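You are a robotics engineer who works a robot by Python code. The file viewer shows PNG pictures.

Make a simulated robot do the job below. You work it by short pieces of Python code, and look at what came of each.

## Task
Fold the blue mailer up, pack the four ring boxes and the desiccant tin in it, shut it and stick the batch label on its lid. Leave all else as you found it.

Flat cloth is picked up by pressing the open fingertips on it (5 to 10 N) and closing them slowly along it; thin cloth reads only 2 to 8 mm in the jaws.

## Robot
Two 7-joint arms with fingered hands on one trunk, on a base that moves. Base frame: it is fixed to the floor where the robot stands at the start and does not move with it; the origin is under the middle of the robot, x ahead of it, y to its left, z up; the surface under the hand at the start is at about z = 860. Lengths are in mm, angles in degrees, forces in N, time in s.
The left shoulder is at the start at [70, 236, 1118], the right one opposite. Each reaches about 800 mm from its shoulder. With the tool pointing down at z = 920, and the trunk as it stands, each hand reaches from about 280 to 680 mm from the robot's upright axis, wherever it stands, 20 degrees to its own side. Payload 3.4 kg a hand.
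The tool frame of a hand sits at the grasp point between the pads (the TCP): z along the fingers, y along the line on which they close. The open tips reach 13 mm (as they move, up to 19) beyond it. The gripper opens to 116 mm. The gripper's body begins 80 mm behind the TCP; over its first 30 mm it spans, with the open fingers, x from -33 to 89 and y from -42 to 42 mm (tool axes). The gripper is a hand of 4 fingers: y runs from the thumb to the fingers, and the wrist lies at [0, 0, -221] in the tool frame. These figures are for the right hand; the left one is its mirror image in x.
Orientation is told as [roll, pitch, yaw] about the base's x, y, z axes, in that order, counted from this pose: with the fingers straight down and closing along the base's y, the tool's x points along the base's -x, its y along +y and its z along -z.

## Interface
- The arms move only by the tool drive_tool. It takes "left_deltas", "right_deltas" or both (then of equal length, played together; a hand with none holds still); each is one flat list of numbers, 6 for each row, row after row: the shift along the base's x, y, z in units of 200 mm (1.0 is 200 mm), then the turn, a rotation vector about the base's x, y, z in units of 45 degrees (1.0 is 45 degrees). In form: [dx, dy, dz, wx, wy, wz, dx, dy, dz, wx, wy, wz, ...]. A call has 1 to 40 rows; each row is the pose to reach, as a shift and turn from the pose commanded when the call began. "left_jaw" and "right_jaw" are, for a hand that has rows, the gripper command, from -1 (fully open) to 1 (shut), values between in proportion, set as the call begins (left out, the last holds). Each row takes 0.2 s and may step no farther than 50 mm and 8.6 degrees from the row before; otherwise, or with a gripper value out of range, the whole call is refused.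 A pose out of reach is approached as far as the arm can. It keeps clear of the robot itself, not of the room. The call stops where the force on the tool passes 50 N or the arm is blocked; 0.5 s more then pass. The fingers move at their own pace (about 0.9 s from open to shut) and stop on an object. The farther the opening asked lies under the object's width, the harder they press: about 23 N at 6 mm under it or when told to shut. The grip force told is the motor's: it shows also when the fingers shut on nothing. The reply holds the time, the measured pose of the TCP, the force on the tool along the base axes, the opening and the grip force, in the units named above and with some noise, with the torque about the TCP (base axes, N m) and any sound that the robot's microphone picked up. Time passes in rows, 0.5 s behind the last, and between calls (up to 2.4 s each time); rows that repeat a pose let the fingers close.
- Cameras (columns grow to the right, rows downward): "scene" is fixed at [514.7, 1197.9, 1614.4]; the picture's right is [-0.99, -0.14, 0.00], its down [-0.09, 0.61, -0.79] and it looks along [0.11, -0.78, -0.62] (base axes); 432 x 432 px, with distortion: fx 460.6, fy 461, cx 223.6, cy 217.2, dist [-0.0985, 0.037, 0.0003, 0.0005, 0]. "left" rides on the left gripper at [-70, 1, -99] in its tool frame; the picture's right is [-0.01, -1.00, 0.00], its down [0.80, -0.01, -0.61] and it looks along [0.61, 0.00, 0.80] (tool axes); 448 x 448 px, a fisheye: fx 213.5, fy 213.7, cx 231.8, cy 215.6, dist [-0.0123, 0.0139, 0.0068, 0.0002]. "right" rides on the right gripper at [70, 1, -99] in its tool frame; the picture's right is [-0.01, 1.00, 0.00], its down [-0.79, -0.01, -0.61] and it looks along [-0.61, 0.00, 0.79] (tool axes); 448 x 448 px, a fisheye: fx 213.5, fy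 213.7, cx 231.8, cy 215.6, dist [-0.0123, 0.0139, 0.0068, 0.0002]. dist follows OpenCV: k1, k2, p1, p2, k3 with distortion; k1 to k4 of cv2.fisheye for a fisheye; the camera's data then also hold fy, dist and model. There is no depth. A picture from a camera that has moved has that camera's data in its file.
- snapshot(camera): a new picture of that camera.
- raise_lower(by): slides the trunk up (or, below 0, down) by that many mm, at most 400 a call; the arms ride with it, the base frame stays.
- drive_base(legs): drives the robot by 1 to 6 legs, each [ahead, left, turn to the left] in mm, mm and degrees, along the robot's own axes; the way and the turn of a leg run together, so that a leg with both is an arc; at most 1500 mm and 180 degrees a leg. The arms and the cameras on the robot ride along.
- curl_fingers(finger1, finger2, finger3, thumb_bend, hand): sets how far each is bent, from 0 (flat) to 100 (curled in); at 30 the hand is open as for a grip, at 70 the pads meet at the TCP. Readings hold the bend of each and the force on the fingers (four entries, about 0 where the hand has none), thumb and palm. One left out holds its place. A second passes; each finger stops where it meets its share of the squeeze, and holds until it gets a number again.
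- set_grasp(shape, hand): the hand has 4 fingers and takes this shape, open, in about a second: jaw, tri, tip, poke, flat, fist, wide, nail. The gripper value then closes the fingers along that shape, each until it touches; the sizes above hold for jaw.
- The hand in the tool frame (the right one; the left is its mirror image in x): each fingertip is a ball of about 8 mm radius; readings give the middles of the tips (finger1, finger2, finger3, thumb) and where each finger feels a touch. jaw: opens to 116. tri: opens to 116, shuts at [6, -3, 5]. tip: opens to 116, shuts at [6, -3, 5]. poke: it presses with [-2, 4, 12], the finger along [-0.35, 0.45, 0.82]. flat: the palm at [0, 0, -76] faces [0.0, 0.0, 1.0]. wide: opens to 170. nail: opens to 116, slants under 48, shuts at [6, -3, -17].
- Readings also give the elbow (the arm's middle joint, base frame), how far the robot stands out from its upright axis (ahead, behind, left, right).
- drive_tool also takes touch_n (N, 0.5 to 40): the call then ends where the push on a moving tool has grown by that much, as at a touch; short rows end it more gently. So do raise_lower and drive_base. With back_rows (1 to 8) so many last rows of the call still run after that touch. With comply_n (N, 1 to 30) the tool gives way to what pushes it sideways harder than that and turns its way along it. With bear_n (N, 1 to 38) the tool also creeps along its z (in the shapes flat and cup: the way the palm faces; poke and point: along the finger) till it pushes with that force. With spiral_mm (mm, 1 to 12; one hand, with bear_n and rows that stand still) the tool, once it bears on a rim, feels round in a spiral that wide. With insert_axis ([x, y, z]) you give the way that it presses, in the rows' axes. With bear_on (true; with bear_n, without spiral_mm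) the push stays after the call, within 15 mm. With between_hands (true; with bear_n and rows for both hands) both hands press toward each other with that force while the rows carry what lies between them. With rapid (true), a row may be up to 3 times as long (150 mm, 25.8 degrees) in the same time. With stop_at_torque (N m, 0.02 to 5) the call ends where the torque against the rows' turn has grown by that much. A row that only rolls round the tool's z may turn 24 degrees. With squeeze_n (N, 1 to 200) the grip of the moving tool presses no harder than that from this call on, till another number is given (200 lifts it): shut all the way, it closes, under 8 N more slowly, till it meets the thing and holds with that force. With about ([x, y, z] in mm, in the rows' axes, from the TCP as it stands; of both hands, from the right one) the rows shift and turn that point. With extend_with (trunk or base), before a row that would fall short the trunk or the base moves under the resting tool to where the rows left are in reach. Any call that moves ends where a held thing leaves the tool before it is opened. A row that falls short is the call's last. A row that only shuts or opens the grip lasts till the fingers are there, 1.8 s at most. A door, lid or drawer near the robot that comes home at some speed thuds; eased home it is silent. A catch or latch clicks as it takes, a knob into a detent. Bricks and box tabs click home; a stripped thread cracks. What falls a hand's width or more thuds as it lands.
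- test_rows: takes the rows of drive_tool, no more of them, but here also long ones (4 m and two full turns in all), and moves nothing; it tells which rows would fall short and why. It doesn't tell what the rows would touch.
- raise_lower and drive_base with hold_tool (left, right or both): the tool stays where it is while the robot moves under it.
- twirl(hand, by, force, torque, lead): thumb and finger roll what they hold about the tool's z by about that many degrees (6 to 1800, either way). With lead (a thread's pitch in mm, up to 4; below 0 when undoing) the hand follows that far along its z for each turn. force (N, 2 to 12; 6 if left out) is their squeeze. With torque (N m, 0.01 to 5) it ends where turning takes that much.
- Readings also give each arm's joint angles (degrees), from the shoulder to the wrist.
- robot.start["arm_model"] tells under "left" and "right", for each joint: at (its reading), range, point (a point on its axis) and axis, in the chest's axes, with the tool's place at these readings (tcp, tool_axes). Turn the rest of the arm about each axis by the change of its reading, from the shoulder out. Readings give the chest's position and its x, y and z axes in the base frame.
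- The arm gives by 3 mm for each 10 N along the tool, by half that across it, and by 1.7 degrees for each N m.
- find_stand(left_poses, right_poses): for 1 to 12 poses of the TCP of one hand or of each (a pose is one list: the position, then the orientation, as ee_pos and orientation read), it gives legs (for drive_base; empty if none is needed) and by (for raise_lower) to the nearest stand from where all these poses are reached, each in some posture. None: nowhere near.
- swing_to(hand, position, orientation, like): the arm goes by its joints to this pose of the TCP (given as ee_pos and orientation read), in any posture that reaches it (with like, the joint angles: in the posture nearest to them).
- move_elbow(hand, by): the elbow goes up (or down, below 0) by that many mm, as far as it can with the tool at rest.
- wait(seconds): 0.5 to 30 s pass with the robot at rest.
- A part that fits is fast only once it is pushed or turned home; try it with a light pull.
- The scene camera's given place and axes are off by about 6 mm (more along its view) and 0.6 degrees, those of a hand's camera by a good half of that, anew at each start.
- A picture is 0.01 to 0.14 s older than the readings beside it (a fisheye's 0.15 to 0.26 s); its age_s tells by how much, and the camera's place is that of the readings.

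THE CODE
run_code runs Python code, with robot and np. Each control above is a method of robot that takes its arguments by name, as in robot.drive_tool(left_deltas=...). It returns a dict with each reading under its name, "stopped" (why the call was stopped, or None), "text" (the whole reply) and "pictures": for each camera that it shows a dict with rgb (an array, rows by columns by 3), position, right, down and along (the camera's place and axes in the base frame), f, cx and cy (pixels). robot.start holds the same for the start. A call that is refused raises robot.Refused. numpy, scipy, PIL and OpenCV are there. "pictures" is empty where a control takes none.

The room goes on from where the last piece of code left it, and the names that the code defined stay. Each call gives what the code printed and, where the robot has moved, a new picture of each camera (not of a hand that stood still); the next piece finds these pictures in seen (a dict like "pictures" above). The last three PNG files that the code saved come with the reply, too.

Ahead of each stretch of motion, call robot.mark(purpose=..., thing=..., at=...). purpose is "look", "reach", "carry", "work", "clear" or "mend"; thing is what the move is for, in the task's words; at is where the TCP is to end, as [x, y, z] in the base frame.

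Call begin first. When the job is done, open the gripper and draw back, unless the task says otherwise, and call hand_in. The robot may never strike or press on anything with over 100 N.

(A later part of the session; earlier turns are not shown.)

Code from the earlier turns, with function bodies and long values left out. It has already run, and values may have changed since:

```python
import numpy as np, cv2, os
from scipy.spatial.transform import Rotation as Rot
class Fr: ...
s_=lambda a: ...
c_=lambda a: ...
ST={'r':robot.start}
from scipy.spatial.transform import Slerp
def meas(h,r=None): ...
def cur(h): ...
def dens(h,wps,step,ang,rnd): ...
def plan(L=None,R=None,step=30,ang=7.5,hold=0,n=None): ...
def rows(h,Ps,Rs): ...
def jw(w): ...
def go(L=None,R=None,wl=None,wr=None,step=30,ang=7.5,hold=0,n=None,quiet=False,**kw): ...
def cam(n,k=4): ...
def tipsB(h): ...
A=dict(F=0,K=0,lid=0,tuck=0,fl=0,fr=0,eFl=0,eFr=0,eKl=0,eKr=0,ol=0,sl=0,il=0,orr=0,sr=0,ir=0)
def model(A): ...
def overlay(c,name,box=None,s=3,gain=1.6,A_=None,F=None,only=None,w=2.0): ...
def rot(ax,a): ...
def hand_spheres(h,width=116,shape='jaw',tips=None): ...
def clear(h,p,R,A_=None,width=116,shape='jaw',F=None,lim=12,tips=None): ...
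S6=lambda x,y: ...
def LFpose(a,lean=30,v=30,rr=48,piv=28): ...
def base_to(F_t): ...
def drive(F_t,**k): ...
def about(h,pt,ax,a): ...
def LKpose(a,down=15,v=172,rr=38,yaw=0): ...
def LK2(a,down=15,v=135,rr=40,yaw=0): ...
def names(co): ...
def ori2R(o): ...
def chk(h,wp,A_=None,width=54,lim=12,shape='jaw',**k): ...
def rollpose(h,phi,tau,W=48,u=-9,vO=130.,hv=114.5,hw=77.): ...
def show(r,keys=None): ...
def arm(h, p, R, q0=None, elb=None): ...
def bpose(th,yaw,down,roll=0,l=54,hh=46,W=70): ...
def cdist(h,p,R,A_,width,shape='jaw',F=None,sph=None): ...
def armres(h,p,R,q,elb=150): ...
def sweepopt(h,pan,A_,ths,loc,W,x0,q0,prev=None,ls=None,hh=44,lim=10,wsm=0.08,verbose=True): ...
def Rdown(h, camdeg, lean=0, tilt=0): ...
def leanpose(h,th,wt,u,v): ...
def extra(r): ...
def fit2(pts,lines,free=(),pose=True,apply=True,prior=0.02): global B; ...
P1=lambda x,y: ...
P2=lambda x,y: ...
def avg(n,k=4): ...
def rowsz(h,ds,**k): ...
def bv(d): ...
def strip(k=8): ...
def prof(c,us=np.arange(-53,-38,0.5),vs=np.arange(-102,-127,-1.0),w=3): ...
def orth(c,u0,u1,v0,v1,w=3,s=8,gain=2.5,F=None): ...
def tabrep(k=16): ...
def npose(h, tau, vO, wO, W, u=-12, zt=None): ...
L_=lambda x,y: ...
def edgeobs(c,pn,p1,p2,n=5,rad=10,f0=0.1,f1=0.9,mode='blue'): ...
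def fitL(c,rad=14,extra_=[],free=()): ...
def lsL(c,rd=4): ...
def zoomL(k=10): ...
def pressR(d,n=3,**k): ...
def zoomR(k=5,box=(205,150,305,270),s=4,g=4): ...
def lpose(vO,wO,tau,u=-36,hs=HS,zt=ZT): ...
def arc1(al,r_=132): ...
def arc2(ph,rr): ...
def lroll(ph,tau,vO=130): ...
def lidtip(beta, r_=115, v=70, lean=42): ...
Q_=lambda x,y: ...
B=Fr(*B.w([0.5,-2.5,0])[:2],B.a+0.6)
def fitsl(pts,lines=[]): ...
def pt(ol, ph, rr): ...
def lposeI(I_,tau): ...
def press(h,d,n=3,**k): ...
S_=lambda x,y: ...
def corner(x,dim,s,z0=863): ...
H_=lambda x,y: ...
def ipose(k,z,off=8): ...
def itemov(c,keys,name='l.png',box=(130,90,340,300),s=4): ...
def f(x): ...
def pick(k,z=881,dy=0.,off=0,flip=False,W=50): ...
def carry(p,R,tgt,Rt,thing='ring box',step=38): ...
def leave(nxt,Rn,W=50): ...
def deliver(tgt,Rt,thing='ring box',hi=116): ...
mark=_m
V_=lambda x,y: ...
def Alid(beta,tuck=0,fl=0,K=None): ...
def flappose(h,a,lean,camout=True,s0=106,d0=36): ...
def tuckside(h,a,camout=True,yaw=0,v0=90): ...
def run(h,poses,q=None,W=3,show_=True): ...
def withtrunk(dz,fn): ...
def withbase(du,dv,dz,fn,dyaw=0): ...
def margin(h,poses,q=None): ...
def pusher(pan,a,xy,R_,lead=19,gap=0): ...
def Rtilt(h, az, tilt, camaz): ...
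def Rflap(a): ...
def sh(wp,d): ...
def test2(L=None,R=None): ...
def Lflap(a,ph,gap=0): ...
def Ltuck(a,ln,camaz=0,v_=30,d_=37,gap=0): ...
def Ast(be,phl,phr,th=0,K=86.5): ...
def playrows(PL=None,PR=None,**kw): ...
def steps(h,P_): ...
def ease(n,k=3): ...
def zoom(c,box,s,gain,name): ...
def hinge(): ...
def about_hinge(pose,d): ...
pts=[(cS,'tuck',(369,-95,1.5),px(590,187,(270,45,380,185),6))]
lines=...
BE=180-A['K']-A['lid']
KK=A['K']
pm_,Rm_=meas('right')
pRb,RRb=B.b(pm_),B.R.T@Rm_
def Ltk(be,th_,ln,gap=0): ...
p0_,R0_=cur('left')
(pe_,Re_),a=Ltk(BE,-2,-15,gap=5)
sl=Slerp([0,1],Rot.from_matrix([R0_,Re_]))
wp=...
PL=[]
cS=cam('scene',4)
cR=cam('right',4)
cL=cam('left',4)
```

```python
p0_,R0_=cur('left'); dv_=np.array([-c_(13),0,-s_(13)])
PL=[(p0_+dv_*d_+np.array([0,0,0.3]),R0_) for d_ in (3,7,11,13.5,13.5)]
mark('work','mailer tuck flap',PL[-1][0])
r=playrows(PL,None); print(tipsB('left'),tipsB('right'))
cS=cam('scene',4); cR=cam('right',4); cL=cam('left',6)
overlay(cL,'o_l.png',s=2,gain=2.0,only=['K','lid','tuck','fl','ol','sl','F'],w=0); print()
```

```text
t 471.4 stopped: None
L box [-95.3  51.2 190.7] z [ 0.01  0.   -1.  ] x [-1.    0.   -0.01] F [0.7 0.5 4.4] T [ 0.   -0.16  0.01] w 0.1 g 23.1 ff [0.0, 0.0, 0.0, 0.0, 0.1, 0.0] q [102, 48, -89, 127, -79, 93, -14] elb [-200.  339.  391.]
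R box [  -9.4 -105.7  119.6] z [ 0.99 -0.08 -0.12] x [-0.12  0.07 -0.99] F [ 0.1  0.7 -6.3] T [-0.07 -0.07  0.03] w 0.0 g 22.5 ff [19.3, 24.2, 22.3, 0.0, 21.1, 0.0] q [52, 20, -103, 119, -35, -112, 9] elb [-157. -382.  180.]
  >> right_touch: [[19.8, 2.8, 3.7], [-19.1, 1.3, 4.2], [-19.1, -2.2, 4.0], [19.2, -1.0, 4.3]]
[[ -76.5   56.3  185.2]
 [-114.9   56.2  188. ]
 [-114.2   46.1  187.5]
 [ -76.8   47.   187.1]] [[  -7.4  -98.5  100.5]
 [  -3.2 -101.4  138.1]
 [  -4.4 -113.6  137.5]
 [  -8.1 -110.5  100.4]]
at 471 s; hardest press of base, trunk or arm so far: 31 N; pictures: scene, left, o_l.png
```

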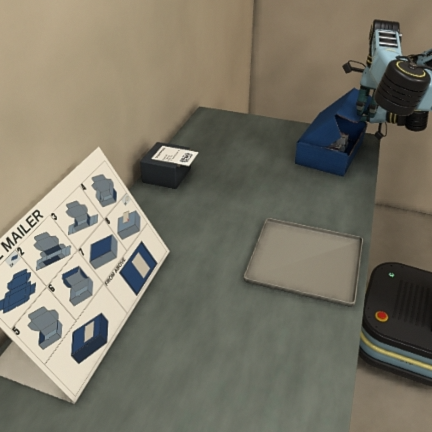

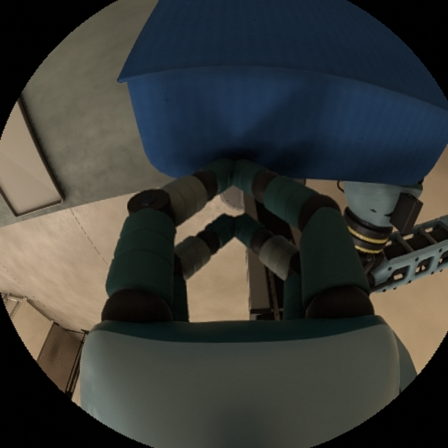

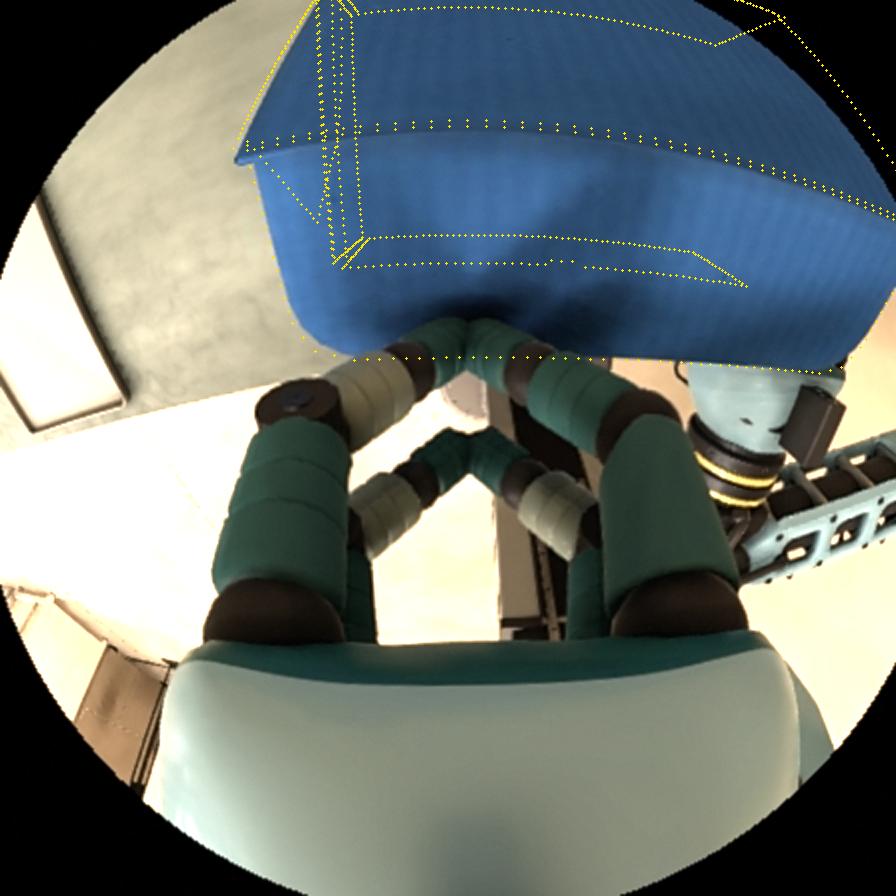

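```python
A.update(Ast(47.5,89,89,62,KK))
p0_,R0_=cur('right')
def Rtop(a,s_0=122,v_=-58,gap=0,lean=0,tilt=-22):
    R_=Rdown('right',180,lean,tilt); T_=model(a)[0]['lid']; m_=-T_[:3,2]; c_0=(T_@[150.5+s_0,v_,0,1])[:3]
    balls=np.array([(x_,y_,4) for x_ in(-19,19) for y_ in(-5,5)],float)@R_.T; ref_=R_@np.array([0,0,4.])
    return c_0+m_*(8+gap-((balls-ref_)@m_).min())-ref_,R_
pw,Rw_=Rtop(Ast(46,89,89,100,84.5),gap=12); print(pw,Rw_.round(2))
sl=Slerp([0,1],Rot.from_matrix([R0_,Rw_])); zz=R0_[:,2]
wpR=[(p0_-30*zz,R0_),(p0_-60*zz+[0,-4,0],R0_),(np.array([-76,-150,128.]),sl(0.06).as_matrix()),(np.array([-70,-195,140.]),sl(0.25).as_matrix()),(np.array([-52,-190,190.]),sl(0.65).as_matrix())]
chk('right',wpR,A,width=24,lim=10,step=20)
wp2=[(np.array([-25,-140,212.]),sl(0.92).as_matrix()),(pw,Rw_)]
test2(R=wpR+wp2+[Rtop(Ast(b_,89,89,100,84.5)) for b_ in (35,21,10,0)])
```

```text
[ 25.98171565 -59.49842637 190.96531389] [[-1.    0.    0.  ]
 [ 0.    0.93  0.37]
 [ 0.    0.37 -0.93]]
0 [ -28. -105.  124.] [ 0.99 -0.08 -0.12] [('tuck', 'prox1', 3.6), ('fr', 'tip3', 3.6)]
1 [ -46. -105.  126.] [ 0.99 -0.08 -0.12] [('tuck', 'prox1', 2.8), ('fr', 'tip3', 5.6)]
2 [ -65. -106.  129.] [ 0.99 -0.08 -0.12] [('tuck', 'prox1', 3.4)]
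3 [ -71. -121.  129.] [ 0.99 -0.07 -0.15] [('tuck', 'mid1', 4.9)]
4 [ -74. -139.  128.] [ 0.98 -0.06 -0.18] [('tuck', 'mid1', 7.3)]
rows 13
TEST right hand would fall short: row 3, 4, 5, 6, 7, 8, 9, 10, 11 (row 3: the arm would meet the robot's body; short by 14.0 mm and 2.0 degrees; another posture of the arm reaches the last pose; with extend_with the robot looks for a place from which the rows are in reach) | []
at 471 s; hardest press of base, trunk or arm so far: 31 N; pictures: scene
```

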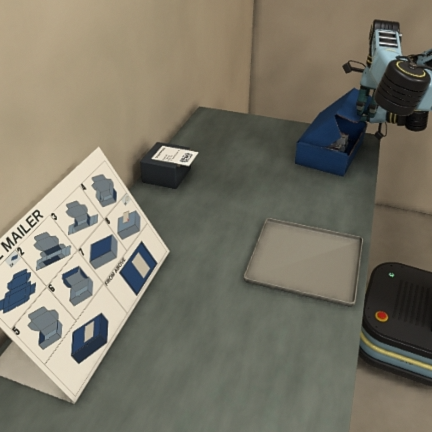

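```python
def test3(h,wp,step=25,ang=7.5,dz=0):
    Ps,Rs=plan(**{('L' if h=='left' else 'R'):wp},step=step,ang=ang)[h]
    idx=np.unique(np.linspace(0,len(Ps)-1,min(40,len(Ps))).round().astype(int))
    r=robot.test_rows(**{h+'_deltas':rows(h,Ps[idx],Rs[idx])}); t_=r['text'].split('\n')[0]
    import re
    m_=re.search(r'short: row (\d+)',t_)
    print(len(idx),t_[:330],B.b(Ps[idx[int(m_.group(1))-1]]).round() if m_ else '')
    return m_ is None
p0_,R0_=cur('right'); zz=R0_[:,2]
for d_ in (50,60,70): test3('right',[(p0_-d_*zz,R0_)])
def yawp(R_,yaw,pitch=0): return rot([0,0,1],yaw)@rot([0,1,0],pitch)@R_
for yaw in (-20,0,15,30):
    print('yaw',yaw); test3('right',[(p0_-55*zz,R0_),(np.array([-64,-190,128.]),yawp(R0_,yaw))])
print(B.b([*ST['r']['robot x, y, heading'][:2],860]),B.b(ST['r']['chest position']),ST['r']['stands out'])
```

```text
2 every row is in reach 
3 every row is in reach 
3 every row is in reach 
yaw -20
6 every row is in reach 
yaw 0
6 every row is in reach 
yaw 15
6 every row is in reach 
yaw 30
7 right hand would fall short: row 7 (row 7: joint 4 at its end (1 is at the shoulder); short by 20.0 mm and 7.0 degrees; the last pose is in reach with the trunk moved by 50.0 mm; with extend_with the robot looks for a place from which the rows are in reach) [ -64. -190.  128.]
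[-450.15028642  -95.37610103    0.        ] [-447.60656879  -94.4708383   350.7       ] [459.0, 263.0, 482.0, 361.0]
at 471 s; hardest press of base, trunk or arm so far: 31 N; pictures: scene
```

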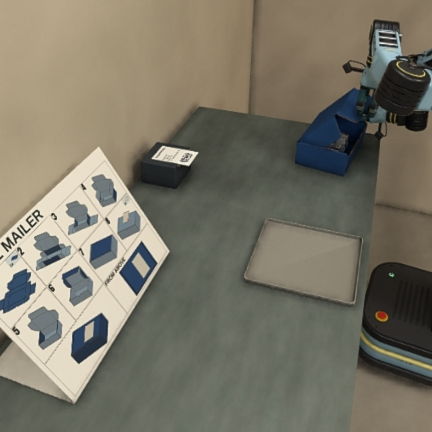

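```python
sl=Slerp([0,1],Rot.from_matrix([R0_,Rw_]))
wpR=[(p0_-30*zz+[0,0,-3],R0_),(p0_-57*zz+[0,-2,-5],R0_),(np.array([-68,-125,122.]),R0_),(np.array([-60,-185,122.]),R0_),(np.array([-25,-205,130.]),sl(0.15).as_matrix()),(np.array([5,-200,165.]),sl(0.5).as_matrix())]
wp2=[(np.array([20,-150,200.]),sl(0.85).as_matrix()),(pw+[0,-25,6],sl(0.97).as_matrix()),(pw,Rw_)]
chk('right',wpR,A,width=24,lim=8,step=15)
chk('right',wpR+wp2,Ast(46,89,89,62,84.5),width=4,lim=8,step=20)
test3('right',wpR+wp2+[Rtop(Ast(b_,89,89,100,84.5)) for b_ in (35,21,10,0)])
```

```text
0 [ -24. -106.  122.] [ 0.99 -0.08 -0.12] [('tuck', 'prox1', 4.7), ('fr', 'tip3', 3.9)]
1 [ -39. -105.  122.] [ 0.99 -0.08 -0.12] [('tuck', 'prox1', 5.8), ('fr', 'tip3', 3.8)]
2 [ -54. -104.  123.] [ 0.99 -0.08 -0.12] [('tuck', 'prox1', 6.7), ('fr', 'tip2', 8.0)]
rows 16
0 [ -29. -105.  122.] [ 0.99 -0.08 -0.12] [('tuck', 'prox1', 1.0), ('fr', 'tip3', -6.4)]
1 [ -48. -104.  123.] [ 0.99 -0.08 -0.12] [('tuck', 'prox1', 2.0), ('fr', 'tip2', -0.9)]
2 [ -66. -107.  124.] [ 0.99 -0.08 -0.12] [('tuck', 'prox1', 4.7)]
3 [ -68. -126.  122.] [ 0.99 -0.08 -0.12] [('tuck', 'prox1', 7.0)]
rows 22
24 right hand would fall short: row 8, 9, 10, 11, 12, 13, 14, 15, 16 (row 8: joint 4 at its end (1 is at the shoulder); short by 10.0 mm and 6.0 degrees; another posture of the arm reaches the last pose; with extend_with the robot looks for a place from which the rows are in reach) [ -20. -204.  136.]
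at 471 s; hardest press of base, trunk or arm so far: 31 N; pictures: scene
```

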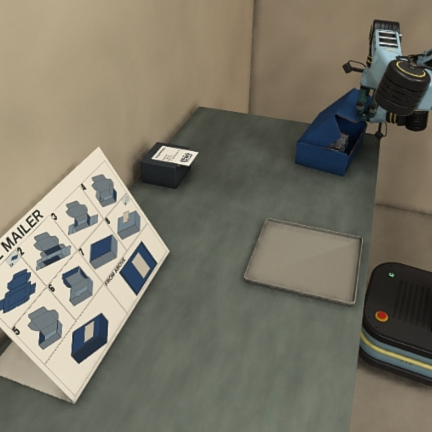

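```python
pw,Rw_=Rtop(Ast(46,89,89,100,84.5),gap=12,tilt=-12,lean=0)
def Rp(pitch,tilt=0,yaw=0): return rot([0,0,1],yaw)@Rdown('right',180,90-pitch,tilt)
print(np.degrees(Rot.from_matrix(Rp(7)@R0_.T).as_rotvec()).round(1))
wpR=[(p0_-30*zz+[0,0,-3],R0_),(p0_-57*zz+[0,-2,-5],R0_),(np.array([-68,-125,122.]),R0_),(np.array([-56,-182,122.]),R0_),(np.array([5,-188,124.]),Rp(14,0,-4)),(np.array([32,-186,158.]),Rp(48,-3))]
wp2=[(np.array([36,-150,198.]),Rp(76,-8)),(pw+[3,-28,6],Rp(88,-12)),(pw,Rw_)]
chk('right',wpR,A,width=24,lim=8,step=15)
chk('right',wpR+wp2,Ast(46,89,89,62,84.5),width=4,lim=8,step=20)
test3('right',wpR+wp2+[Rtop(Ast(b_,89,89,100,84.5),tilt=-12) for b_ in (35,21,10,0)])
```

```text
[-4.   0.4  4.9]
0 [ -24. -106.  122.] [ 0.99 -0.08 -0.12] [('tuck', 'prox1', 4.7), ('fr', 'tip3', 3.9)]
1 [ -39. -105.  122.] [ 0.99 -0.08 -0.12] [('tuck', 'prox1', 5.8), ('fr', 'tip3', 3.7)]
2 [ -53. -104.  123.] [ 0.99 -0.08 -0.12] [('tuck', 'prox1', 6.6), ('fr', 'tip2', 7.7)]
rows 18
0 [ -29. -105.  122.] [ 0.99 -0.08 -0.12] [('tuck', 'prox1', 1.0), ('fr', 'tip3', -6.5)]
1 [ -49. -104.  123.] [ 0.99 -0.08 -0.12] [('tuck', 'prox1', 2.0), ('fr', 'tip2', -0.5)]
2 [ -66. -107.  123.] [ 0.99 -0.08 -0.12] [('tuck', 'prox1', 4.8)]
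3 [ -68. -127.  122.] [ 0.99 -0.08 -0.12] [('tuck', 'prox1', 6.8)]
rows 23
25 every row is in reach
at 471 s; hardest press of base, trunk or arm so far: 31 N; pictures: scene
```

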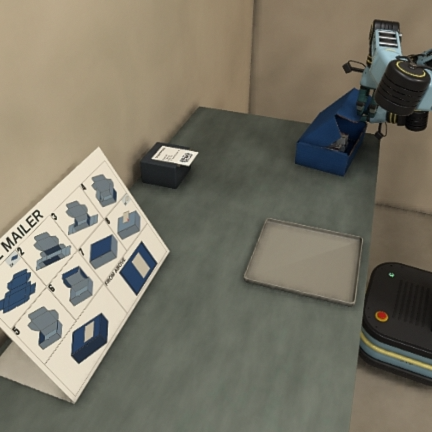

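```python
wpR=[(p0_-30*zz+[0,-3,-4],R0_),(p0_-57*zz+[0,-4,-6],R0_),(np.array([-68,-127,121.]),R0_),(np.array([-56,-185,121.]),R0_),(np.array([5,-190,124.]),Rp(14,0,-4)),(np.array([32,-188,158.]),Rp(48,-3))]
P_,Rr,s=dens('right',wpR,22,7.5,0); v=np.r_[0.02,0.3,0.6,0.8,np.ones(int(np.ceil(s[-1]-2.6))),0.6,0.3]; t=np.minimum(np.cumsum(v)*s[-1]/v.sum(),s[-1])
PR=[(B.b(np.array([np.interp(t_,s,P_[:,k]) for k in range(3)])),B.R.T@Slerp(s,Rr)(t_).as_matrix()) for t_ in t]
pl0,Rl0=cur('left'); PL=[(pl0+[min(4,2*(i+1)),0,0],Rl0) for i in range(len(PR))]
print(steps('right',PR),len(PR))
mark('clear','mailer lid flaps',PR[-1][0])
r=playrows(PL,PR,right_jaw=jw(28)); print(tipsB('left'))
A.update(Ast(46,89,89,60,85))
cS=cam('scene',4); cR=cam('right',4); cL=cam('left',4)
overlay(cS,'o_s.png',box=(270,45,380,185),s=6,gain=1.5,only=['K','lid','tuck','fl','fr','ol','F'])
overlay(cR,'o_r.png',s=2,gain=2.5,only=['K','lid','tuck','fr','F','orr'],w=0)
overlay(cL,'o_l.png',s=2,gain=2.0,only=['K','lid','tuck','fl','ol','sl','F'],w=0); print()
```

```text
[21.9  7.5] 17
t 476.1 stopped: None
L box [-92.5  50.5 190.7] z [ 0.01  0.   -1.  ] x [-1.    0.   -0.01] F [-2.3 -0.3  3.4] T [-0.01 -0.07  0.01] w 0.1 g 23.0 ff [0.0, 0.0, 0.0, 0.0, 0.1, 0.0] q [103, 48, -90, 126, -78, 93, -15] elb [-198.  337.  394.]
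R box [  31.8 -187.7  156.5] z [ 0.67  0.04 -0.74] x [-0.74  0.03 -0.67] F [-0.3 -0.3  0.1] T [-0.    0.01  0.02] w 29.6 g 0.1 ff [0.1, 0.0, 0.0, 0.0, 0.1, 0.0] q [43, 36, -52, 133, 23, -103, -24] elb [-186. -461.  190.]
[[ -73.6   55.6  185.2]
 [-112.    55.5  188. ]
 [-111.3   45.4  187.5]
 [ -73.9   46.3  187. ]]
at 476 s; hardest press of base, trunk or arm so far: 31 N; pictures: scene, right, o_s.png, o_r.png, o_l.png
```

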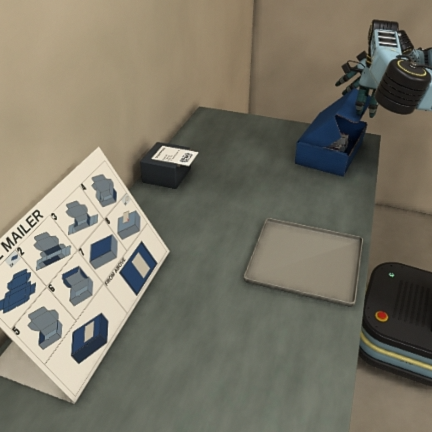

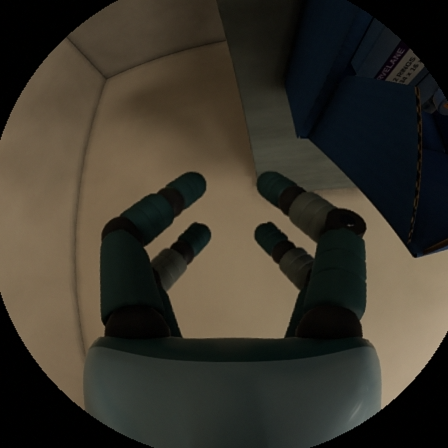

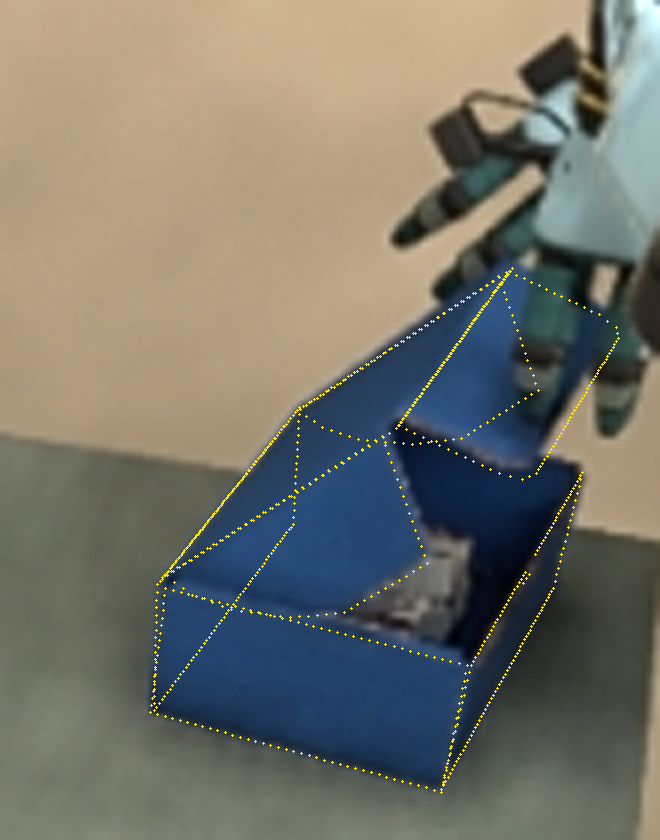

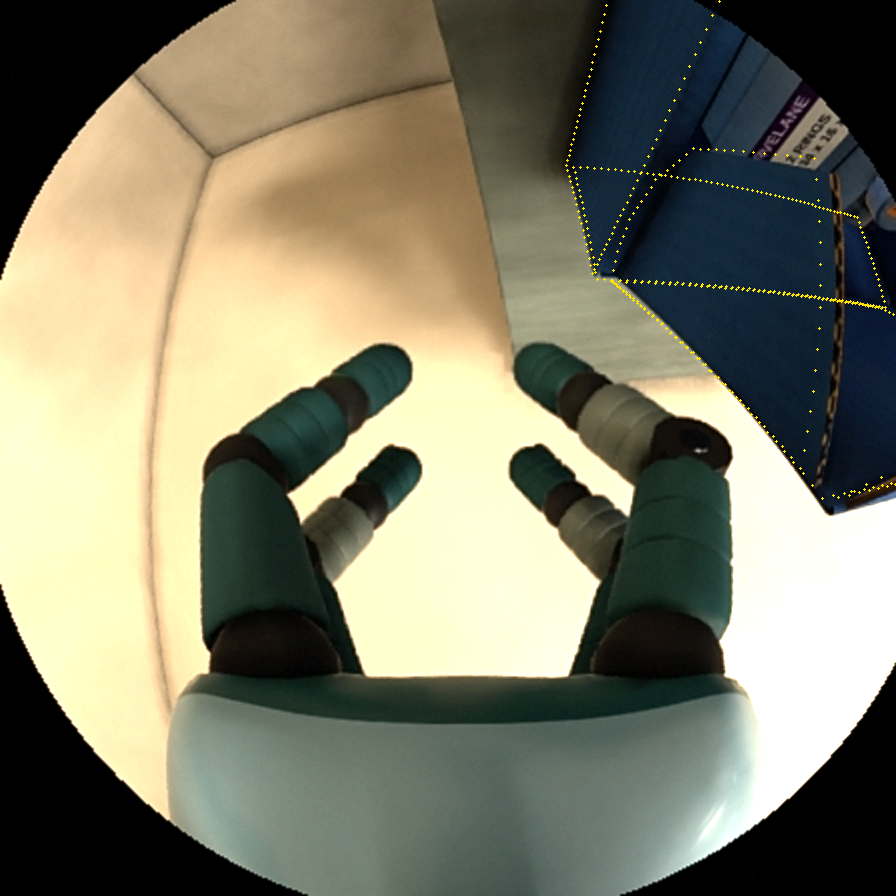

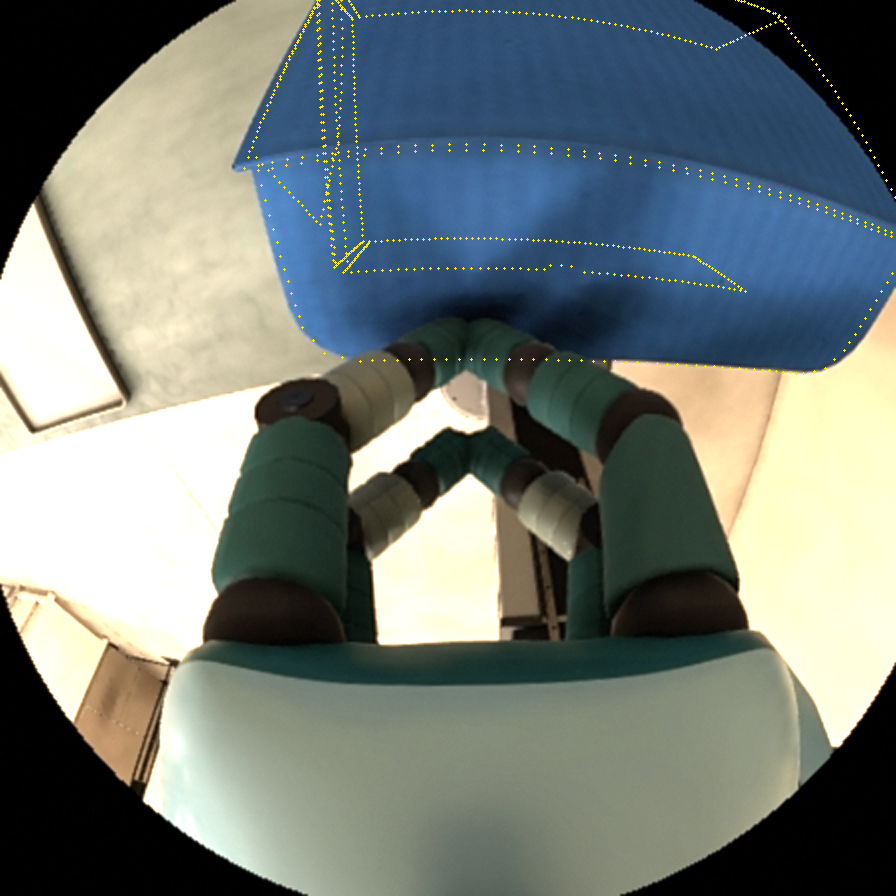

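```python
def Ltk(be,th_,ln,K_,gap=0):
    d_=51.8-8*np.radians((th_-57.5)+(47.3-be)-ln); a=Ast(be,89,89,th_,K_)
    return Ltuck(a,ln,0,50.5,d_,gap),a
print(Ltk(47.3,57.5,0,86.5)[0][0],cur('left')[0],meas('left') and B.b(meas('left')[0]))
offL=cur('left')[0]-Ltk(47.3,57.5,0,86.5)[0][0]; print(offL)
N_=16; tt=ease(N_); PL=[]; AS=[]
for t_ in tt:
    be=np.interp(t_,[0,0.6,1],[47.3,42,31.5]); th_=np.interp(t_,[0,0.8,1],[57.5,101,104]); P_,a=Ltk(be,th_,8*t_,86.5-1.5*min(1,2*t_))
    PL.append((P_[0]+offL*(1-t_)+np.array([1.5,0,-1])*t_,P_[1])); AS.append(a)
pe_,Re_=Rtop(AS[-1],gap=10,tilt=-12)
wp=[(np.array([34,-160,196.]),Rp(72,-8)),(np.array([15,-100,200.]),Rp(88,-12)),(pe_+[6,-6,14],Re_),(pe_,Re_)]
P_,Rr,s=dens('right',wp,22,7.5,0); t=np.minimum(tt*s[-1],s[-1])
PR=[(B.b(np.array([np.interp(t_,s,P_[:,k]) for k in range(3)])),B.R.T@Slerp(s,Rr)(t_).as_matrix()) for t_ in t]
def hh(PLi,PRi,wl=0,wr=0):
    S1_,_=hand_spheres('left',wl); S2_,_=hand_spheres('right',wr)
    X1=S1_[:,:3]@PLi[1].T+PLi[0]; X2=S2_[:,:3]@PRi[1].T+PRi[0]
    return (np.linalg.norm(X1[:,None]-X2[None],axis=-1)-S1_[:,3:4]-S2_[:,3][None]).min().round()
for i in range(N_):
    print(i,PL[i][0].round(),PR[i][0].round(),hh(PL[i],PR[i]),[c_2 for c_2 in clear('left',*PL[i],AS[i],0,lim=6) if c_2[1] not in('tip1','tip2')],clear('right',*PR[i],AS[i],0,lim=12))
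print(steps('left',PL),steps('right',PR)); test2(L=PL,R=PR)
```

```text
[-92.78736396  50.5        191.24772747] [-91.79372366  50.61230588 189.63642506] [-92.45453257  50.49647238 190.7       ]
[ 0.9936403   0.11230588 -1.61130242]
0 [-92.  51. 188.] [  32. -186.  160.] 137.0 [] []
1 [-92.  51. 185.] [  32. -184.  163.] 132.0 [] []
2 [-92.  51. 181.] [  33. -179.  169.] 126.0 [] []
3 [-92.  51. 176.] [  33. -174.  177.] 122.0 [] []
4 [-91.  51. 170.] [  33. -168.  185.] 121.0 [] []
5 [-90.  51. 165.] [  34. -162.  193.] 124.0 [] []
6 [-89.  51. 160.] [  31. -151.  197.] 122.0 [] []
7 [-88.  51. 155.] [  27. -137.  198.] 117.0 [] []
8 [-86.  51. 151.] [  22. -122.  199.] 107.0 [] []
9 [-86.  51. 144.] [  18. -108.  199.] 95.0 [] []
10 [-85.  51. 137.] [ 13. -95. 197.] 84.0 [] []
11 [-84.  51. 130.] [  8. -82. 191.] 72.0 [] []
12 [-85.  51. 124.] [  4. -70. 184.] 61.0 [] []
13 [-86.  51. 120.] [ -0. -63. 177.] 54.0 [] []
14 [-86.  51. 117.] [ -3. -60. 171.] 51.0 [] [('lid', 'tip3', 10.8)]
15 [-86.  50. 116.] [ -4. -59. 168.] 49.0 [] [('lid', 'tip3', 8.6)]
[7.3 0.6] [14.9  5.1]
TEST every row is in reach | []
at 476 s; hardest press of base, trunk or arm so far: 31 N; pictures: scene
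```

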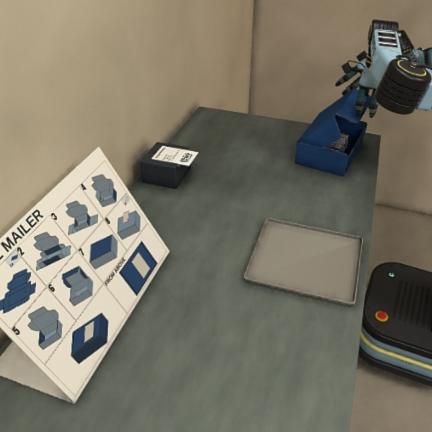

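```python
PL=[];PR=[];AS=[]
t1=np.cumsum(np.r_[0.3,0.6,0.9,np.ones(7),0.8,0.5]); t1/=t1[-1]
a45=Ast(45,89,89,103,85.3); pe_,Re_=Rtop(a45,s_0=112,gap=1,tilt=-12,lean=-8)
wp=[(np.array([40,-160,192.]),Rp(72,-8)),(np.array([36,-100,196.]),Rp(92,-12)),(pe_+[5,-8,8],Re_),(pe_,Re_)]
P_,Rr,s=dens('right',wp,16,7.5,0)
for t_ in t1:
    be=47.3-2.3*t_; th_=57.5+45.5*t_; P2_,a=Ltk(be,th_,4*t_,86.5-1.2*t_)
    PL.append((P2_[0]+offL*(1-t_)+np.array([1.5,0,-1])*t_,P2_[1])); AS.append(a); x_=min(t_*s[-1],s[-1])
    PR.append((B.b(np.array([np.interp(x_,s,P_[:,k]) for k in range(3)])),B.R.T@Slerp(s,Rr)(x_).as_matrix()))
for t_ in ease(7,2):
    be=45-13.5*t_; P2_,a=Ltk(be,103+t_,4+4*t_,85.3); PL.append((P2_[0]+[1.5,0,-1],P2_[1])); AS.append(a)
    PR.append(Rtop(a,s_0=112+4*t_,gap=-0.5,tilt=-12,lean=-8+2*t_))
for i in range(len(PL)):
    print(i,PL[i][0].round(),PR[i][0].round(),hh(PL[i],PR[i]),[c_2 for c_2 in clear('left',*PL[i],AS[i],0,lim=6) if c_2[1] not in('tip1','tip2')],clear('right',*PR[i],AS[i],0,lim=8))
print(steps('left',PL),steps('right',PR)); test2(L=PL,R=PR)
```

```text
0 [-92.  51. 188.] [  33. -185.  161.] 135.0 [] []
1 [-91.  51. 185.] [  34. -180.  167.] 128.0 [] []
2 [-91.  51. 181.] [  36. -172.  177.] 122.0 [] []
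3 [-90.  51. 177.] [  39. -164.  187.] 122.0 [] []
4 [-88.  51. 173.] [  39. -151.  193.] 122.0 [] []
5 [-87.  51. 168.] [  38. -135.  194.] 119.0 [] []
6 [-85.  51. 165.] [  37. -119.  195.] 109.0 [] []
7 [-83.  51. 161.] [  36. -103.  196.] 100.0 [] []
8 [-80.  51. 158.] [ 33. -89. 191.] 87.0 [] []
9 [-78.  51. 154.] [ 28. -74. 185.] 74.0 [] []
10 [-75.  51. 152.] [ 24. -64. 179.] 64.0 [] [('lid', 'tip3', 5.6)]
11 [-74.  50. 151.] [ 21. -59. 173.] 56.0 [] [('lid', 'tip3', -0.2)]
12 [-75.  50. 148.] [ 18. -59. 171.] 55.0 [] [('lid', 'tip3', -1.7)]
13 [-77.  50. 144.] [ 14. -59. 169.] 54.0 [] [('lid', 'tip3', -1.8)]
14 [-80.  50. 137.] [  9. -59. 166.] 54.0 [] [('lid', 'tip3', -1.8)]
15 [-82.  50. 130.] [  4. -59. 162.] 53.0 [] [('lid', 'tip3', -1.8)]
16 [-85.  50. 123.] [ -1. -59. 158.] 52.0 [] [('lid', 'tip3', -1.9)]
17 [-86.  50. 118.] [ -4. -59. 156.] 51.0 [] [('lid', 'tip3', -1.9)]
18 [-86.  50. 116.] [ -6. -59. 154.] 51.0 [] [('lid', 'tip3', -1.9)]
[7.5 0.8] [16.1  7.6]
TEST every row is in reach | []
at 476 s; hardest press of base, trunk or arm so far: 31 N; pictures: scene
```

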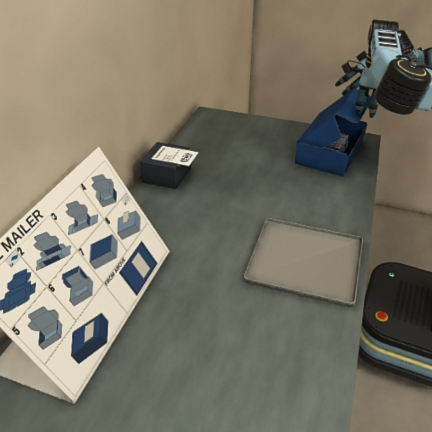

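```python
mark('work','mailer tuck flap and lid',PL[-1][0])
r=playrows(PL,PR,right_jaw=jw(0)); print(tipsB('left'),tipsB('right'))
A.update(AS[-1])
cS=cam('scene',4); cR=cam('right',4); cL=cam('left',4)
overlay(cS,'o_s.png',box=(270,45,380,185),s=6,gain=1.5,only=['K','lid','tuck','fl','fr','ol','F'])
overlay(cR,'o_r.png',s=2,gain=2.2,only=['K','lid','tuck','fr','F','orr','sr'],w=0)
overlay(cL,'o_l.png',s=2,gain=2.0,only=['K','lid','tuck','fl','ol','sl','F'],w=0); print()
```

```text
off left 3.2 0.6
  off right 4.5 0.3
t 480.3 stopped: None
L box [-90.1  50.2 115.1] z [ 0.13 -0.   -0.99] x [-0.99  0.01 -0.13] F [-3.2  0.7 -0.4] T [-0.01  0.01  0.02] w 0.1 g 23.1 ff [0.0, 0.0, 0.0, 0.0, 0.0, 0.0] q [96, 50, -98, 133, -98, 83, -10] elb [-202.  346.  368.]
R box [ -2.3 -58.3 151.7] z [-0.1   0.2  -0.97] x [-0.99 -0.02  0.1 ] F [ 2.8 -0.7  3.1] T [ 0.01  0.01 -0.02] w 0.1 g 23.8 ff [0.1, 0.0, 0.1, 0.0, 0.0, 0.1] q [73, 17, -66, 91, 83, -99, -18] elb [-102. -366.  279.]
[[ -70.7   55.1  111.9]
 [-109.2   55.3  110. ]
 [-108.5   45.2  109.6]
 [ -71.3   45.8  113.8]] [[-21.6 -54.6 150.4]
 [ 15.8 -51.1 145.3]
 [ 16.2 -61.4 144.1]
 [-20.9 -63.9 148.3]]
at 480 s; hardest press of base, trunk or arm so far: 31 N; pictures: scene, right, left, o_s.png, o_r.png, o_l.png
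```

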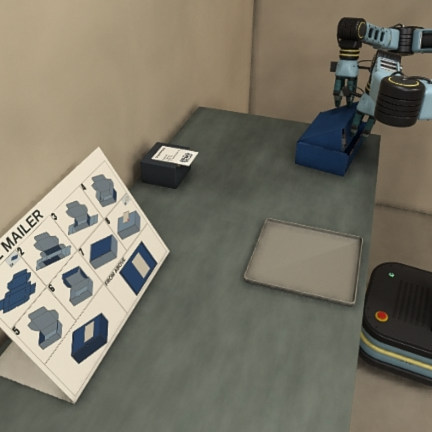

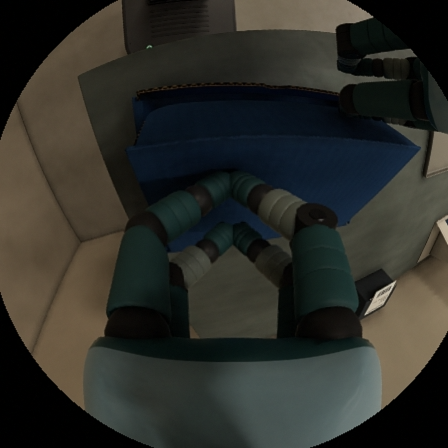

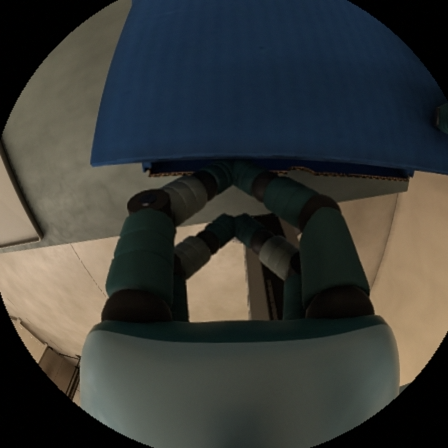

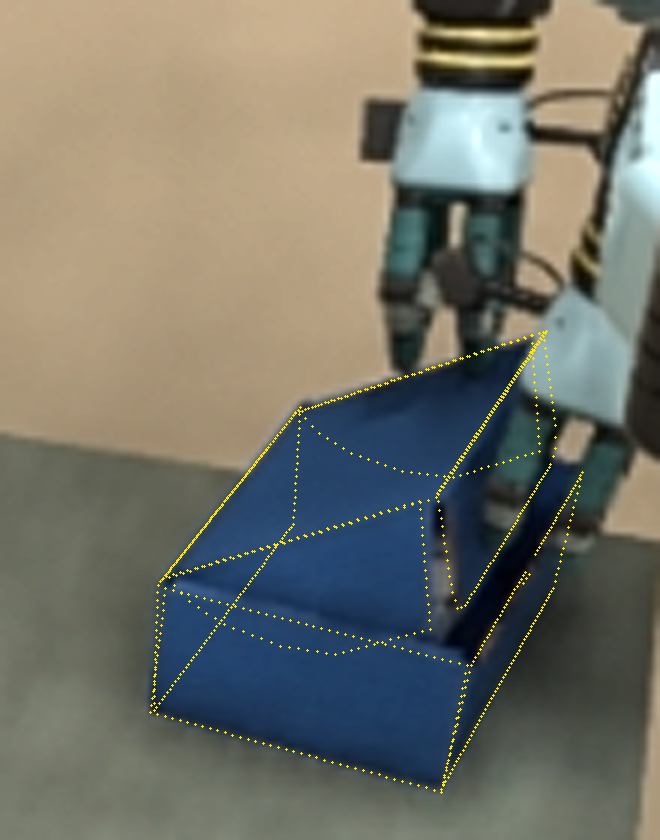

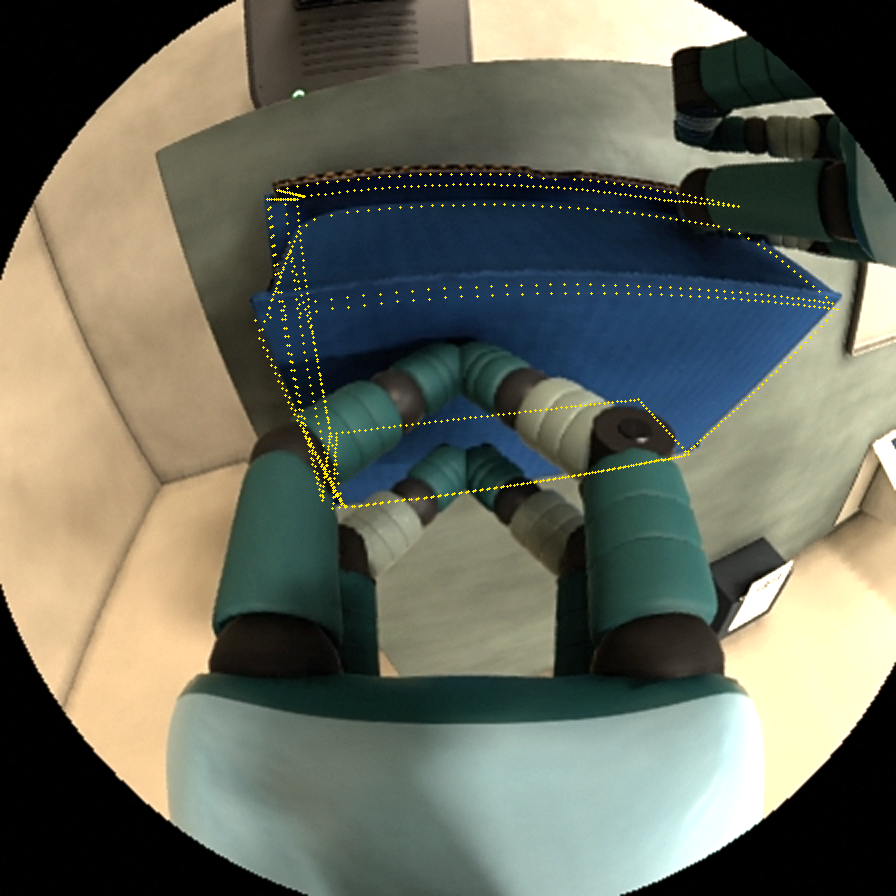

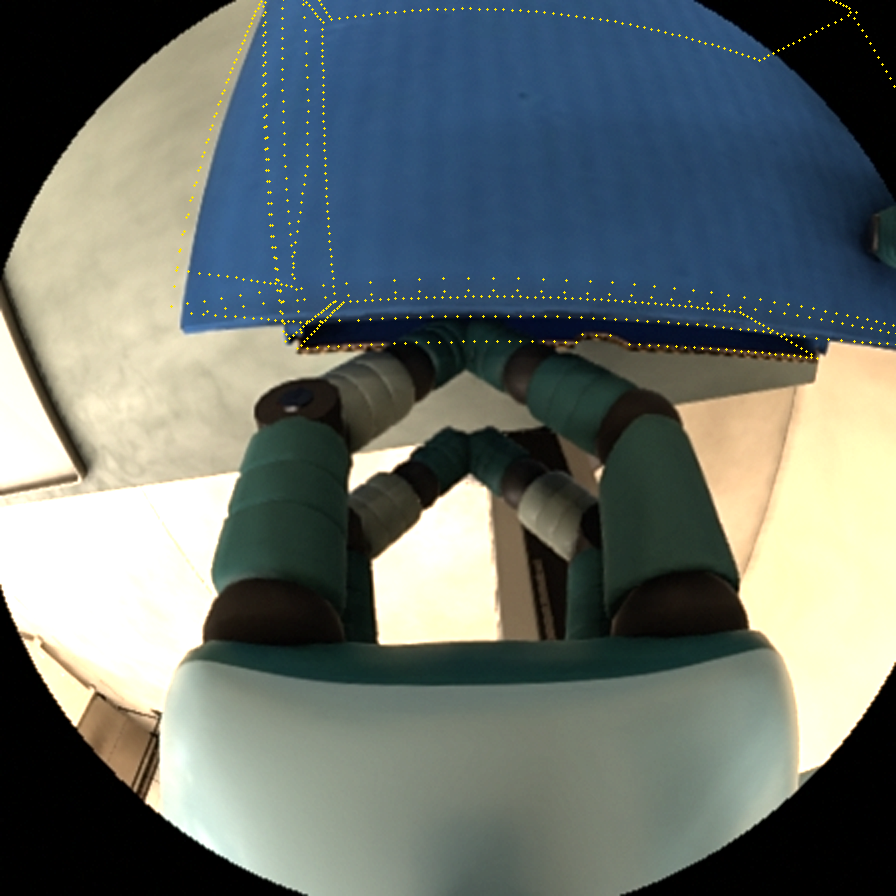

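```python
A.update(Ast(30.3,89,89,104,85.6)); KK=85.6
pl0,Rl0=cur('left'); pr0,Rr0=cur('right')
offR=pr0-Rtop(A,s_0=113,gap=0,tilt=-12,lean=-6)[0]; print(offR)
bes=[29.3,27.3,24.8,22.2,19.7,17.2,14.7,12.2,10,8.5]
PR=[];PL=[]
for i,be in enumerate(bes):
    f_=(30.3-be)/21.8; a=Ast(be,89,89,104 if be>20 else 88,KK)
    p_,R_=Rtop(a,s_0=113+3*f_,gap=0,tilt=-12,lean=-6+4*f_); PR.append((p_+offR*(1-f_),R_))
    if be>21: PL.append((about_hinge((pl0,Rl0),30.3-be)[0]+[0.25*(30.3-be),0,0],Rl0))
    else:
        k=i-3; last=PL[3][0]; PL.append((last+np.array([[-4,0,-3],[-13,1,-2],[-22,8,6],[-26,22,16],[-26,38,26],[-24,50,32]][k-1]),Rl0))
    print(be,PL[-1][0].round(1),PR[-1][0].round(1),hh(PL[-1],PR[-1]),[c_2 for c_2 in clear('left',*PL[-1],a,0,lim=9)],clear('right',*PR[-1],a,0,lim=3))
test2(L=PL,R=PR)
```

```text
[ 2.09231076  0.77664594 -0.21688847]
29.3 [-90.1  50.1 112.1] [ -4.3 -58.1 149. ] 53.0 [('tuck', 'tip1', 0.5)] [('lid', 'tip3', -0.6)]
27.3 [-90.8  50.1 106.1] [ -7.5 -58.2 145.6] 51.0 [('tuck', 'tip1', -0.1)] [('lid', 'tip3', -0.8)]
24.8 [-91.4  50.1  98.4] [-11.2 -58.2 141.1] 49.0 [('tuck', 'tip1', -0.7)] [('lid', 'tip3', -1.0)]
22.2 [-91.6  50.1  90.4] [-14.8 -58.3 136.2] 46.0 [('F', 'tip2', 6.8), ('lid', 'prox1', 7.2), ('tuck', 'tip1', -1.4)] [('lid', 'tip3', -1.1)]
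19.7 [-95.6  50.1  87.4] [-18.  -58.4 131.4] 47.0 [('F', 'tip2', 2.7), ('lid', 'prox1', 8.5), ('tuck', 'tip1', -8.0)] [('lid', 'tip3', -1.3)]
17.2 [-104.6   51.1   88.4] [-21.1 -58.5 126.4] 51.0 [('F', 'tip1', 4.1), ('tuck', 'tip1', 1.3)] [('lid', 'tip3', -1.4)]
14.7 [-113.6   58.1   96.4] [-23.8 -58.6 121.2] 57.0 [] [('lid', 'tip3', -1.5)]
12.2 [-117.6   72.1  106.4] [-26.3 -58.7 115.9] 63.0 [] [('lid', 'tip3', -1.5)]
10 [-117.6   88.1  116.4] [-28.4 -58.8 111.2] 72.0 [] [('lid', 'tip3', -1.6)]
8.5 [-115.6  100.1  122.4] [-29.6 -58.8 107.9] 81.0 [] [('lid', 'tip3', -1.6)]
TEST every row is in reach | []
at 480 s; hardest press of base, trunk or arm so far: 31 N; pictures: scene
```

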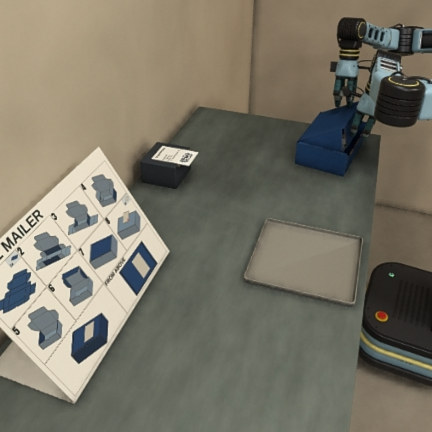

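```python
for k,dw in ((4,2.0),(5,2.0)): PL[k]=(PL[k][0]+[0,0,dw],PL[k][1])
mark('work','mailer lid',PR[-1][0])
r=playrows(PL,PR); print(tipsB('left'),tipsB('right'))
A.update(Ast(8.5,89,89,88,KK))
cS=cam('scene',4); cR=cam('right',4); cL=cam('left',4)
overlay(cS,'o_s.png',box=(270,75,380,185),s=6,gain=1.5,only=['K','lid','ol','F'])
overlay(cR,'o_r.png',s=2,gain=2.2,only=['lid','F','sl','sr'],w=0)
overlay(cL,'o_l.png',s=2,gain=2.0,only=['lid','sl','F','sr'],w=0); print()
```

```text
t 482.8 stopped: None
L box [-114.8  101.4  122.8] z [ 0.14 -0.   -0.99] x [-0.99  0.01 -0.14] F [ 0.5 -0.6  0.4] T [-0.02  0.    0.  ] w 0.1 g 22.8 ff [0.0, 0.0, 0.0, 0.0, 0.1, 0.0] q [96, 64, -97, 141, -97, 84, -16] elb [-258.  384.  360.]
R box [-30.9 -57.1 110.1] z [-0.04  0.21 -0.98] x [-1.   -0.01  0.04] F [ 0.6 -0.1  2.7] T [ 0.    0.02 -0.01] w 0.1 g 22.5 ff [0.1, 0.0, 0.0, 0.0, 0.0, 0.1] q [67, 21, -70, 102, 76, -94, -12] elb [-114. -387.  256.]
[[ -95.4  106.4  119.7]
 [-133.9  106.5  117.6]
 [-133.2   96.4  117.3]
 [ -96.    97.1  121.6]] [[-50.1 -53.1 107.7]
 [-12.4 -50.3 104.8]
 [-12.  -60.6 103.6]
 [-49.9 -62.1 105.6]]
at 483 s; hardest press of base, trunk or arm so far: 31 N; pictures: scene, right, left, o_s.png, o_r.png, o_l.png
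```

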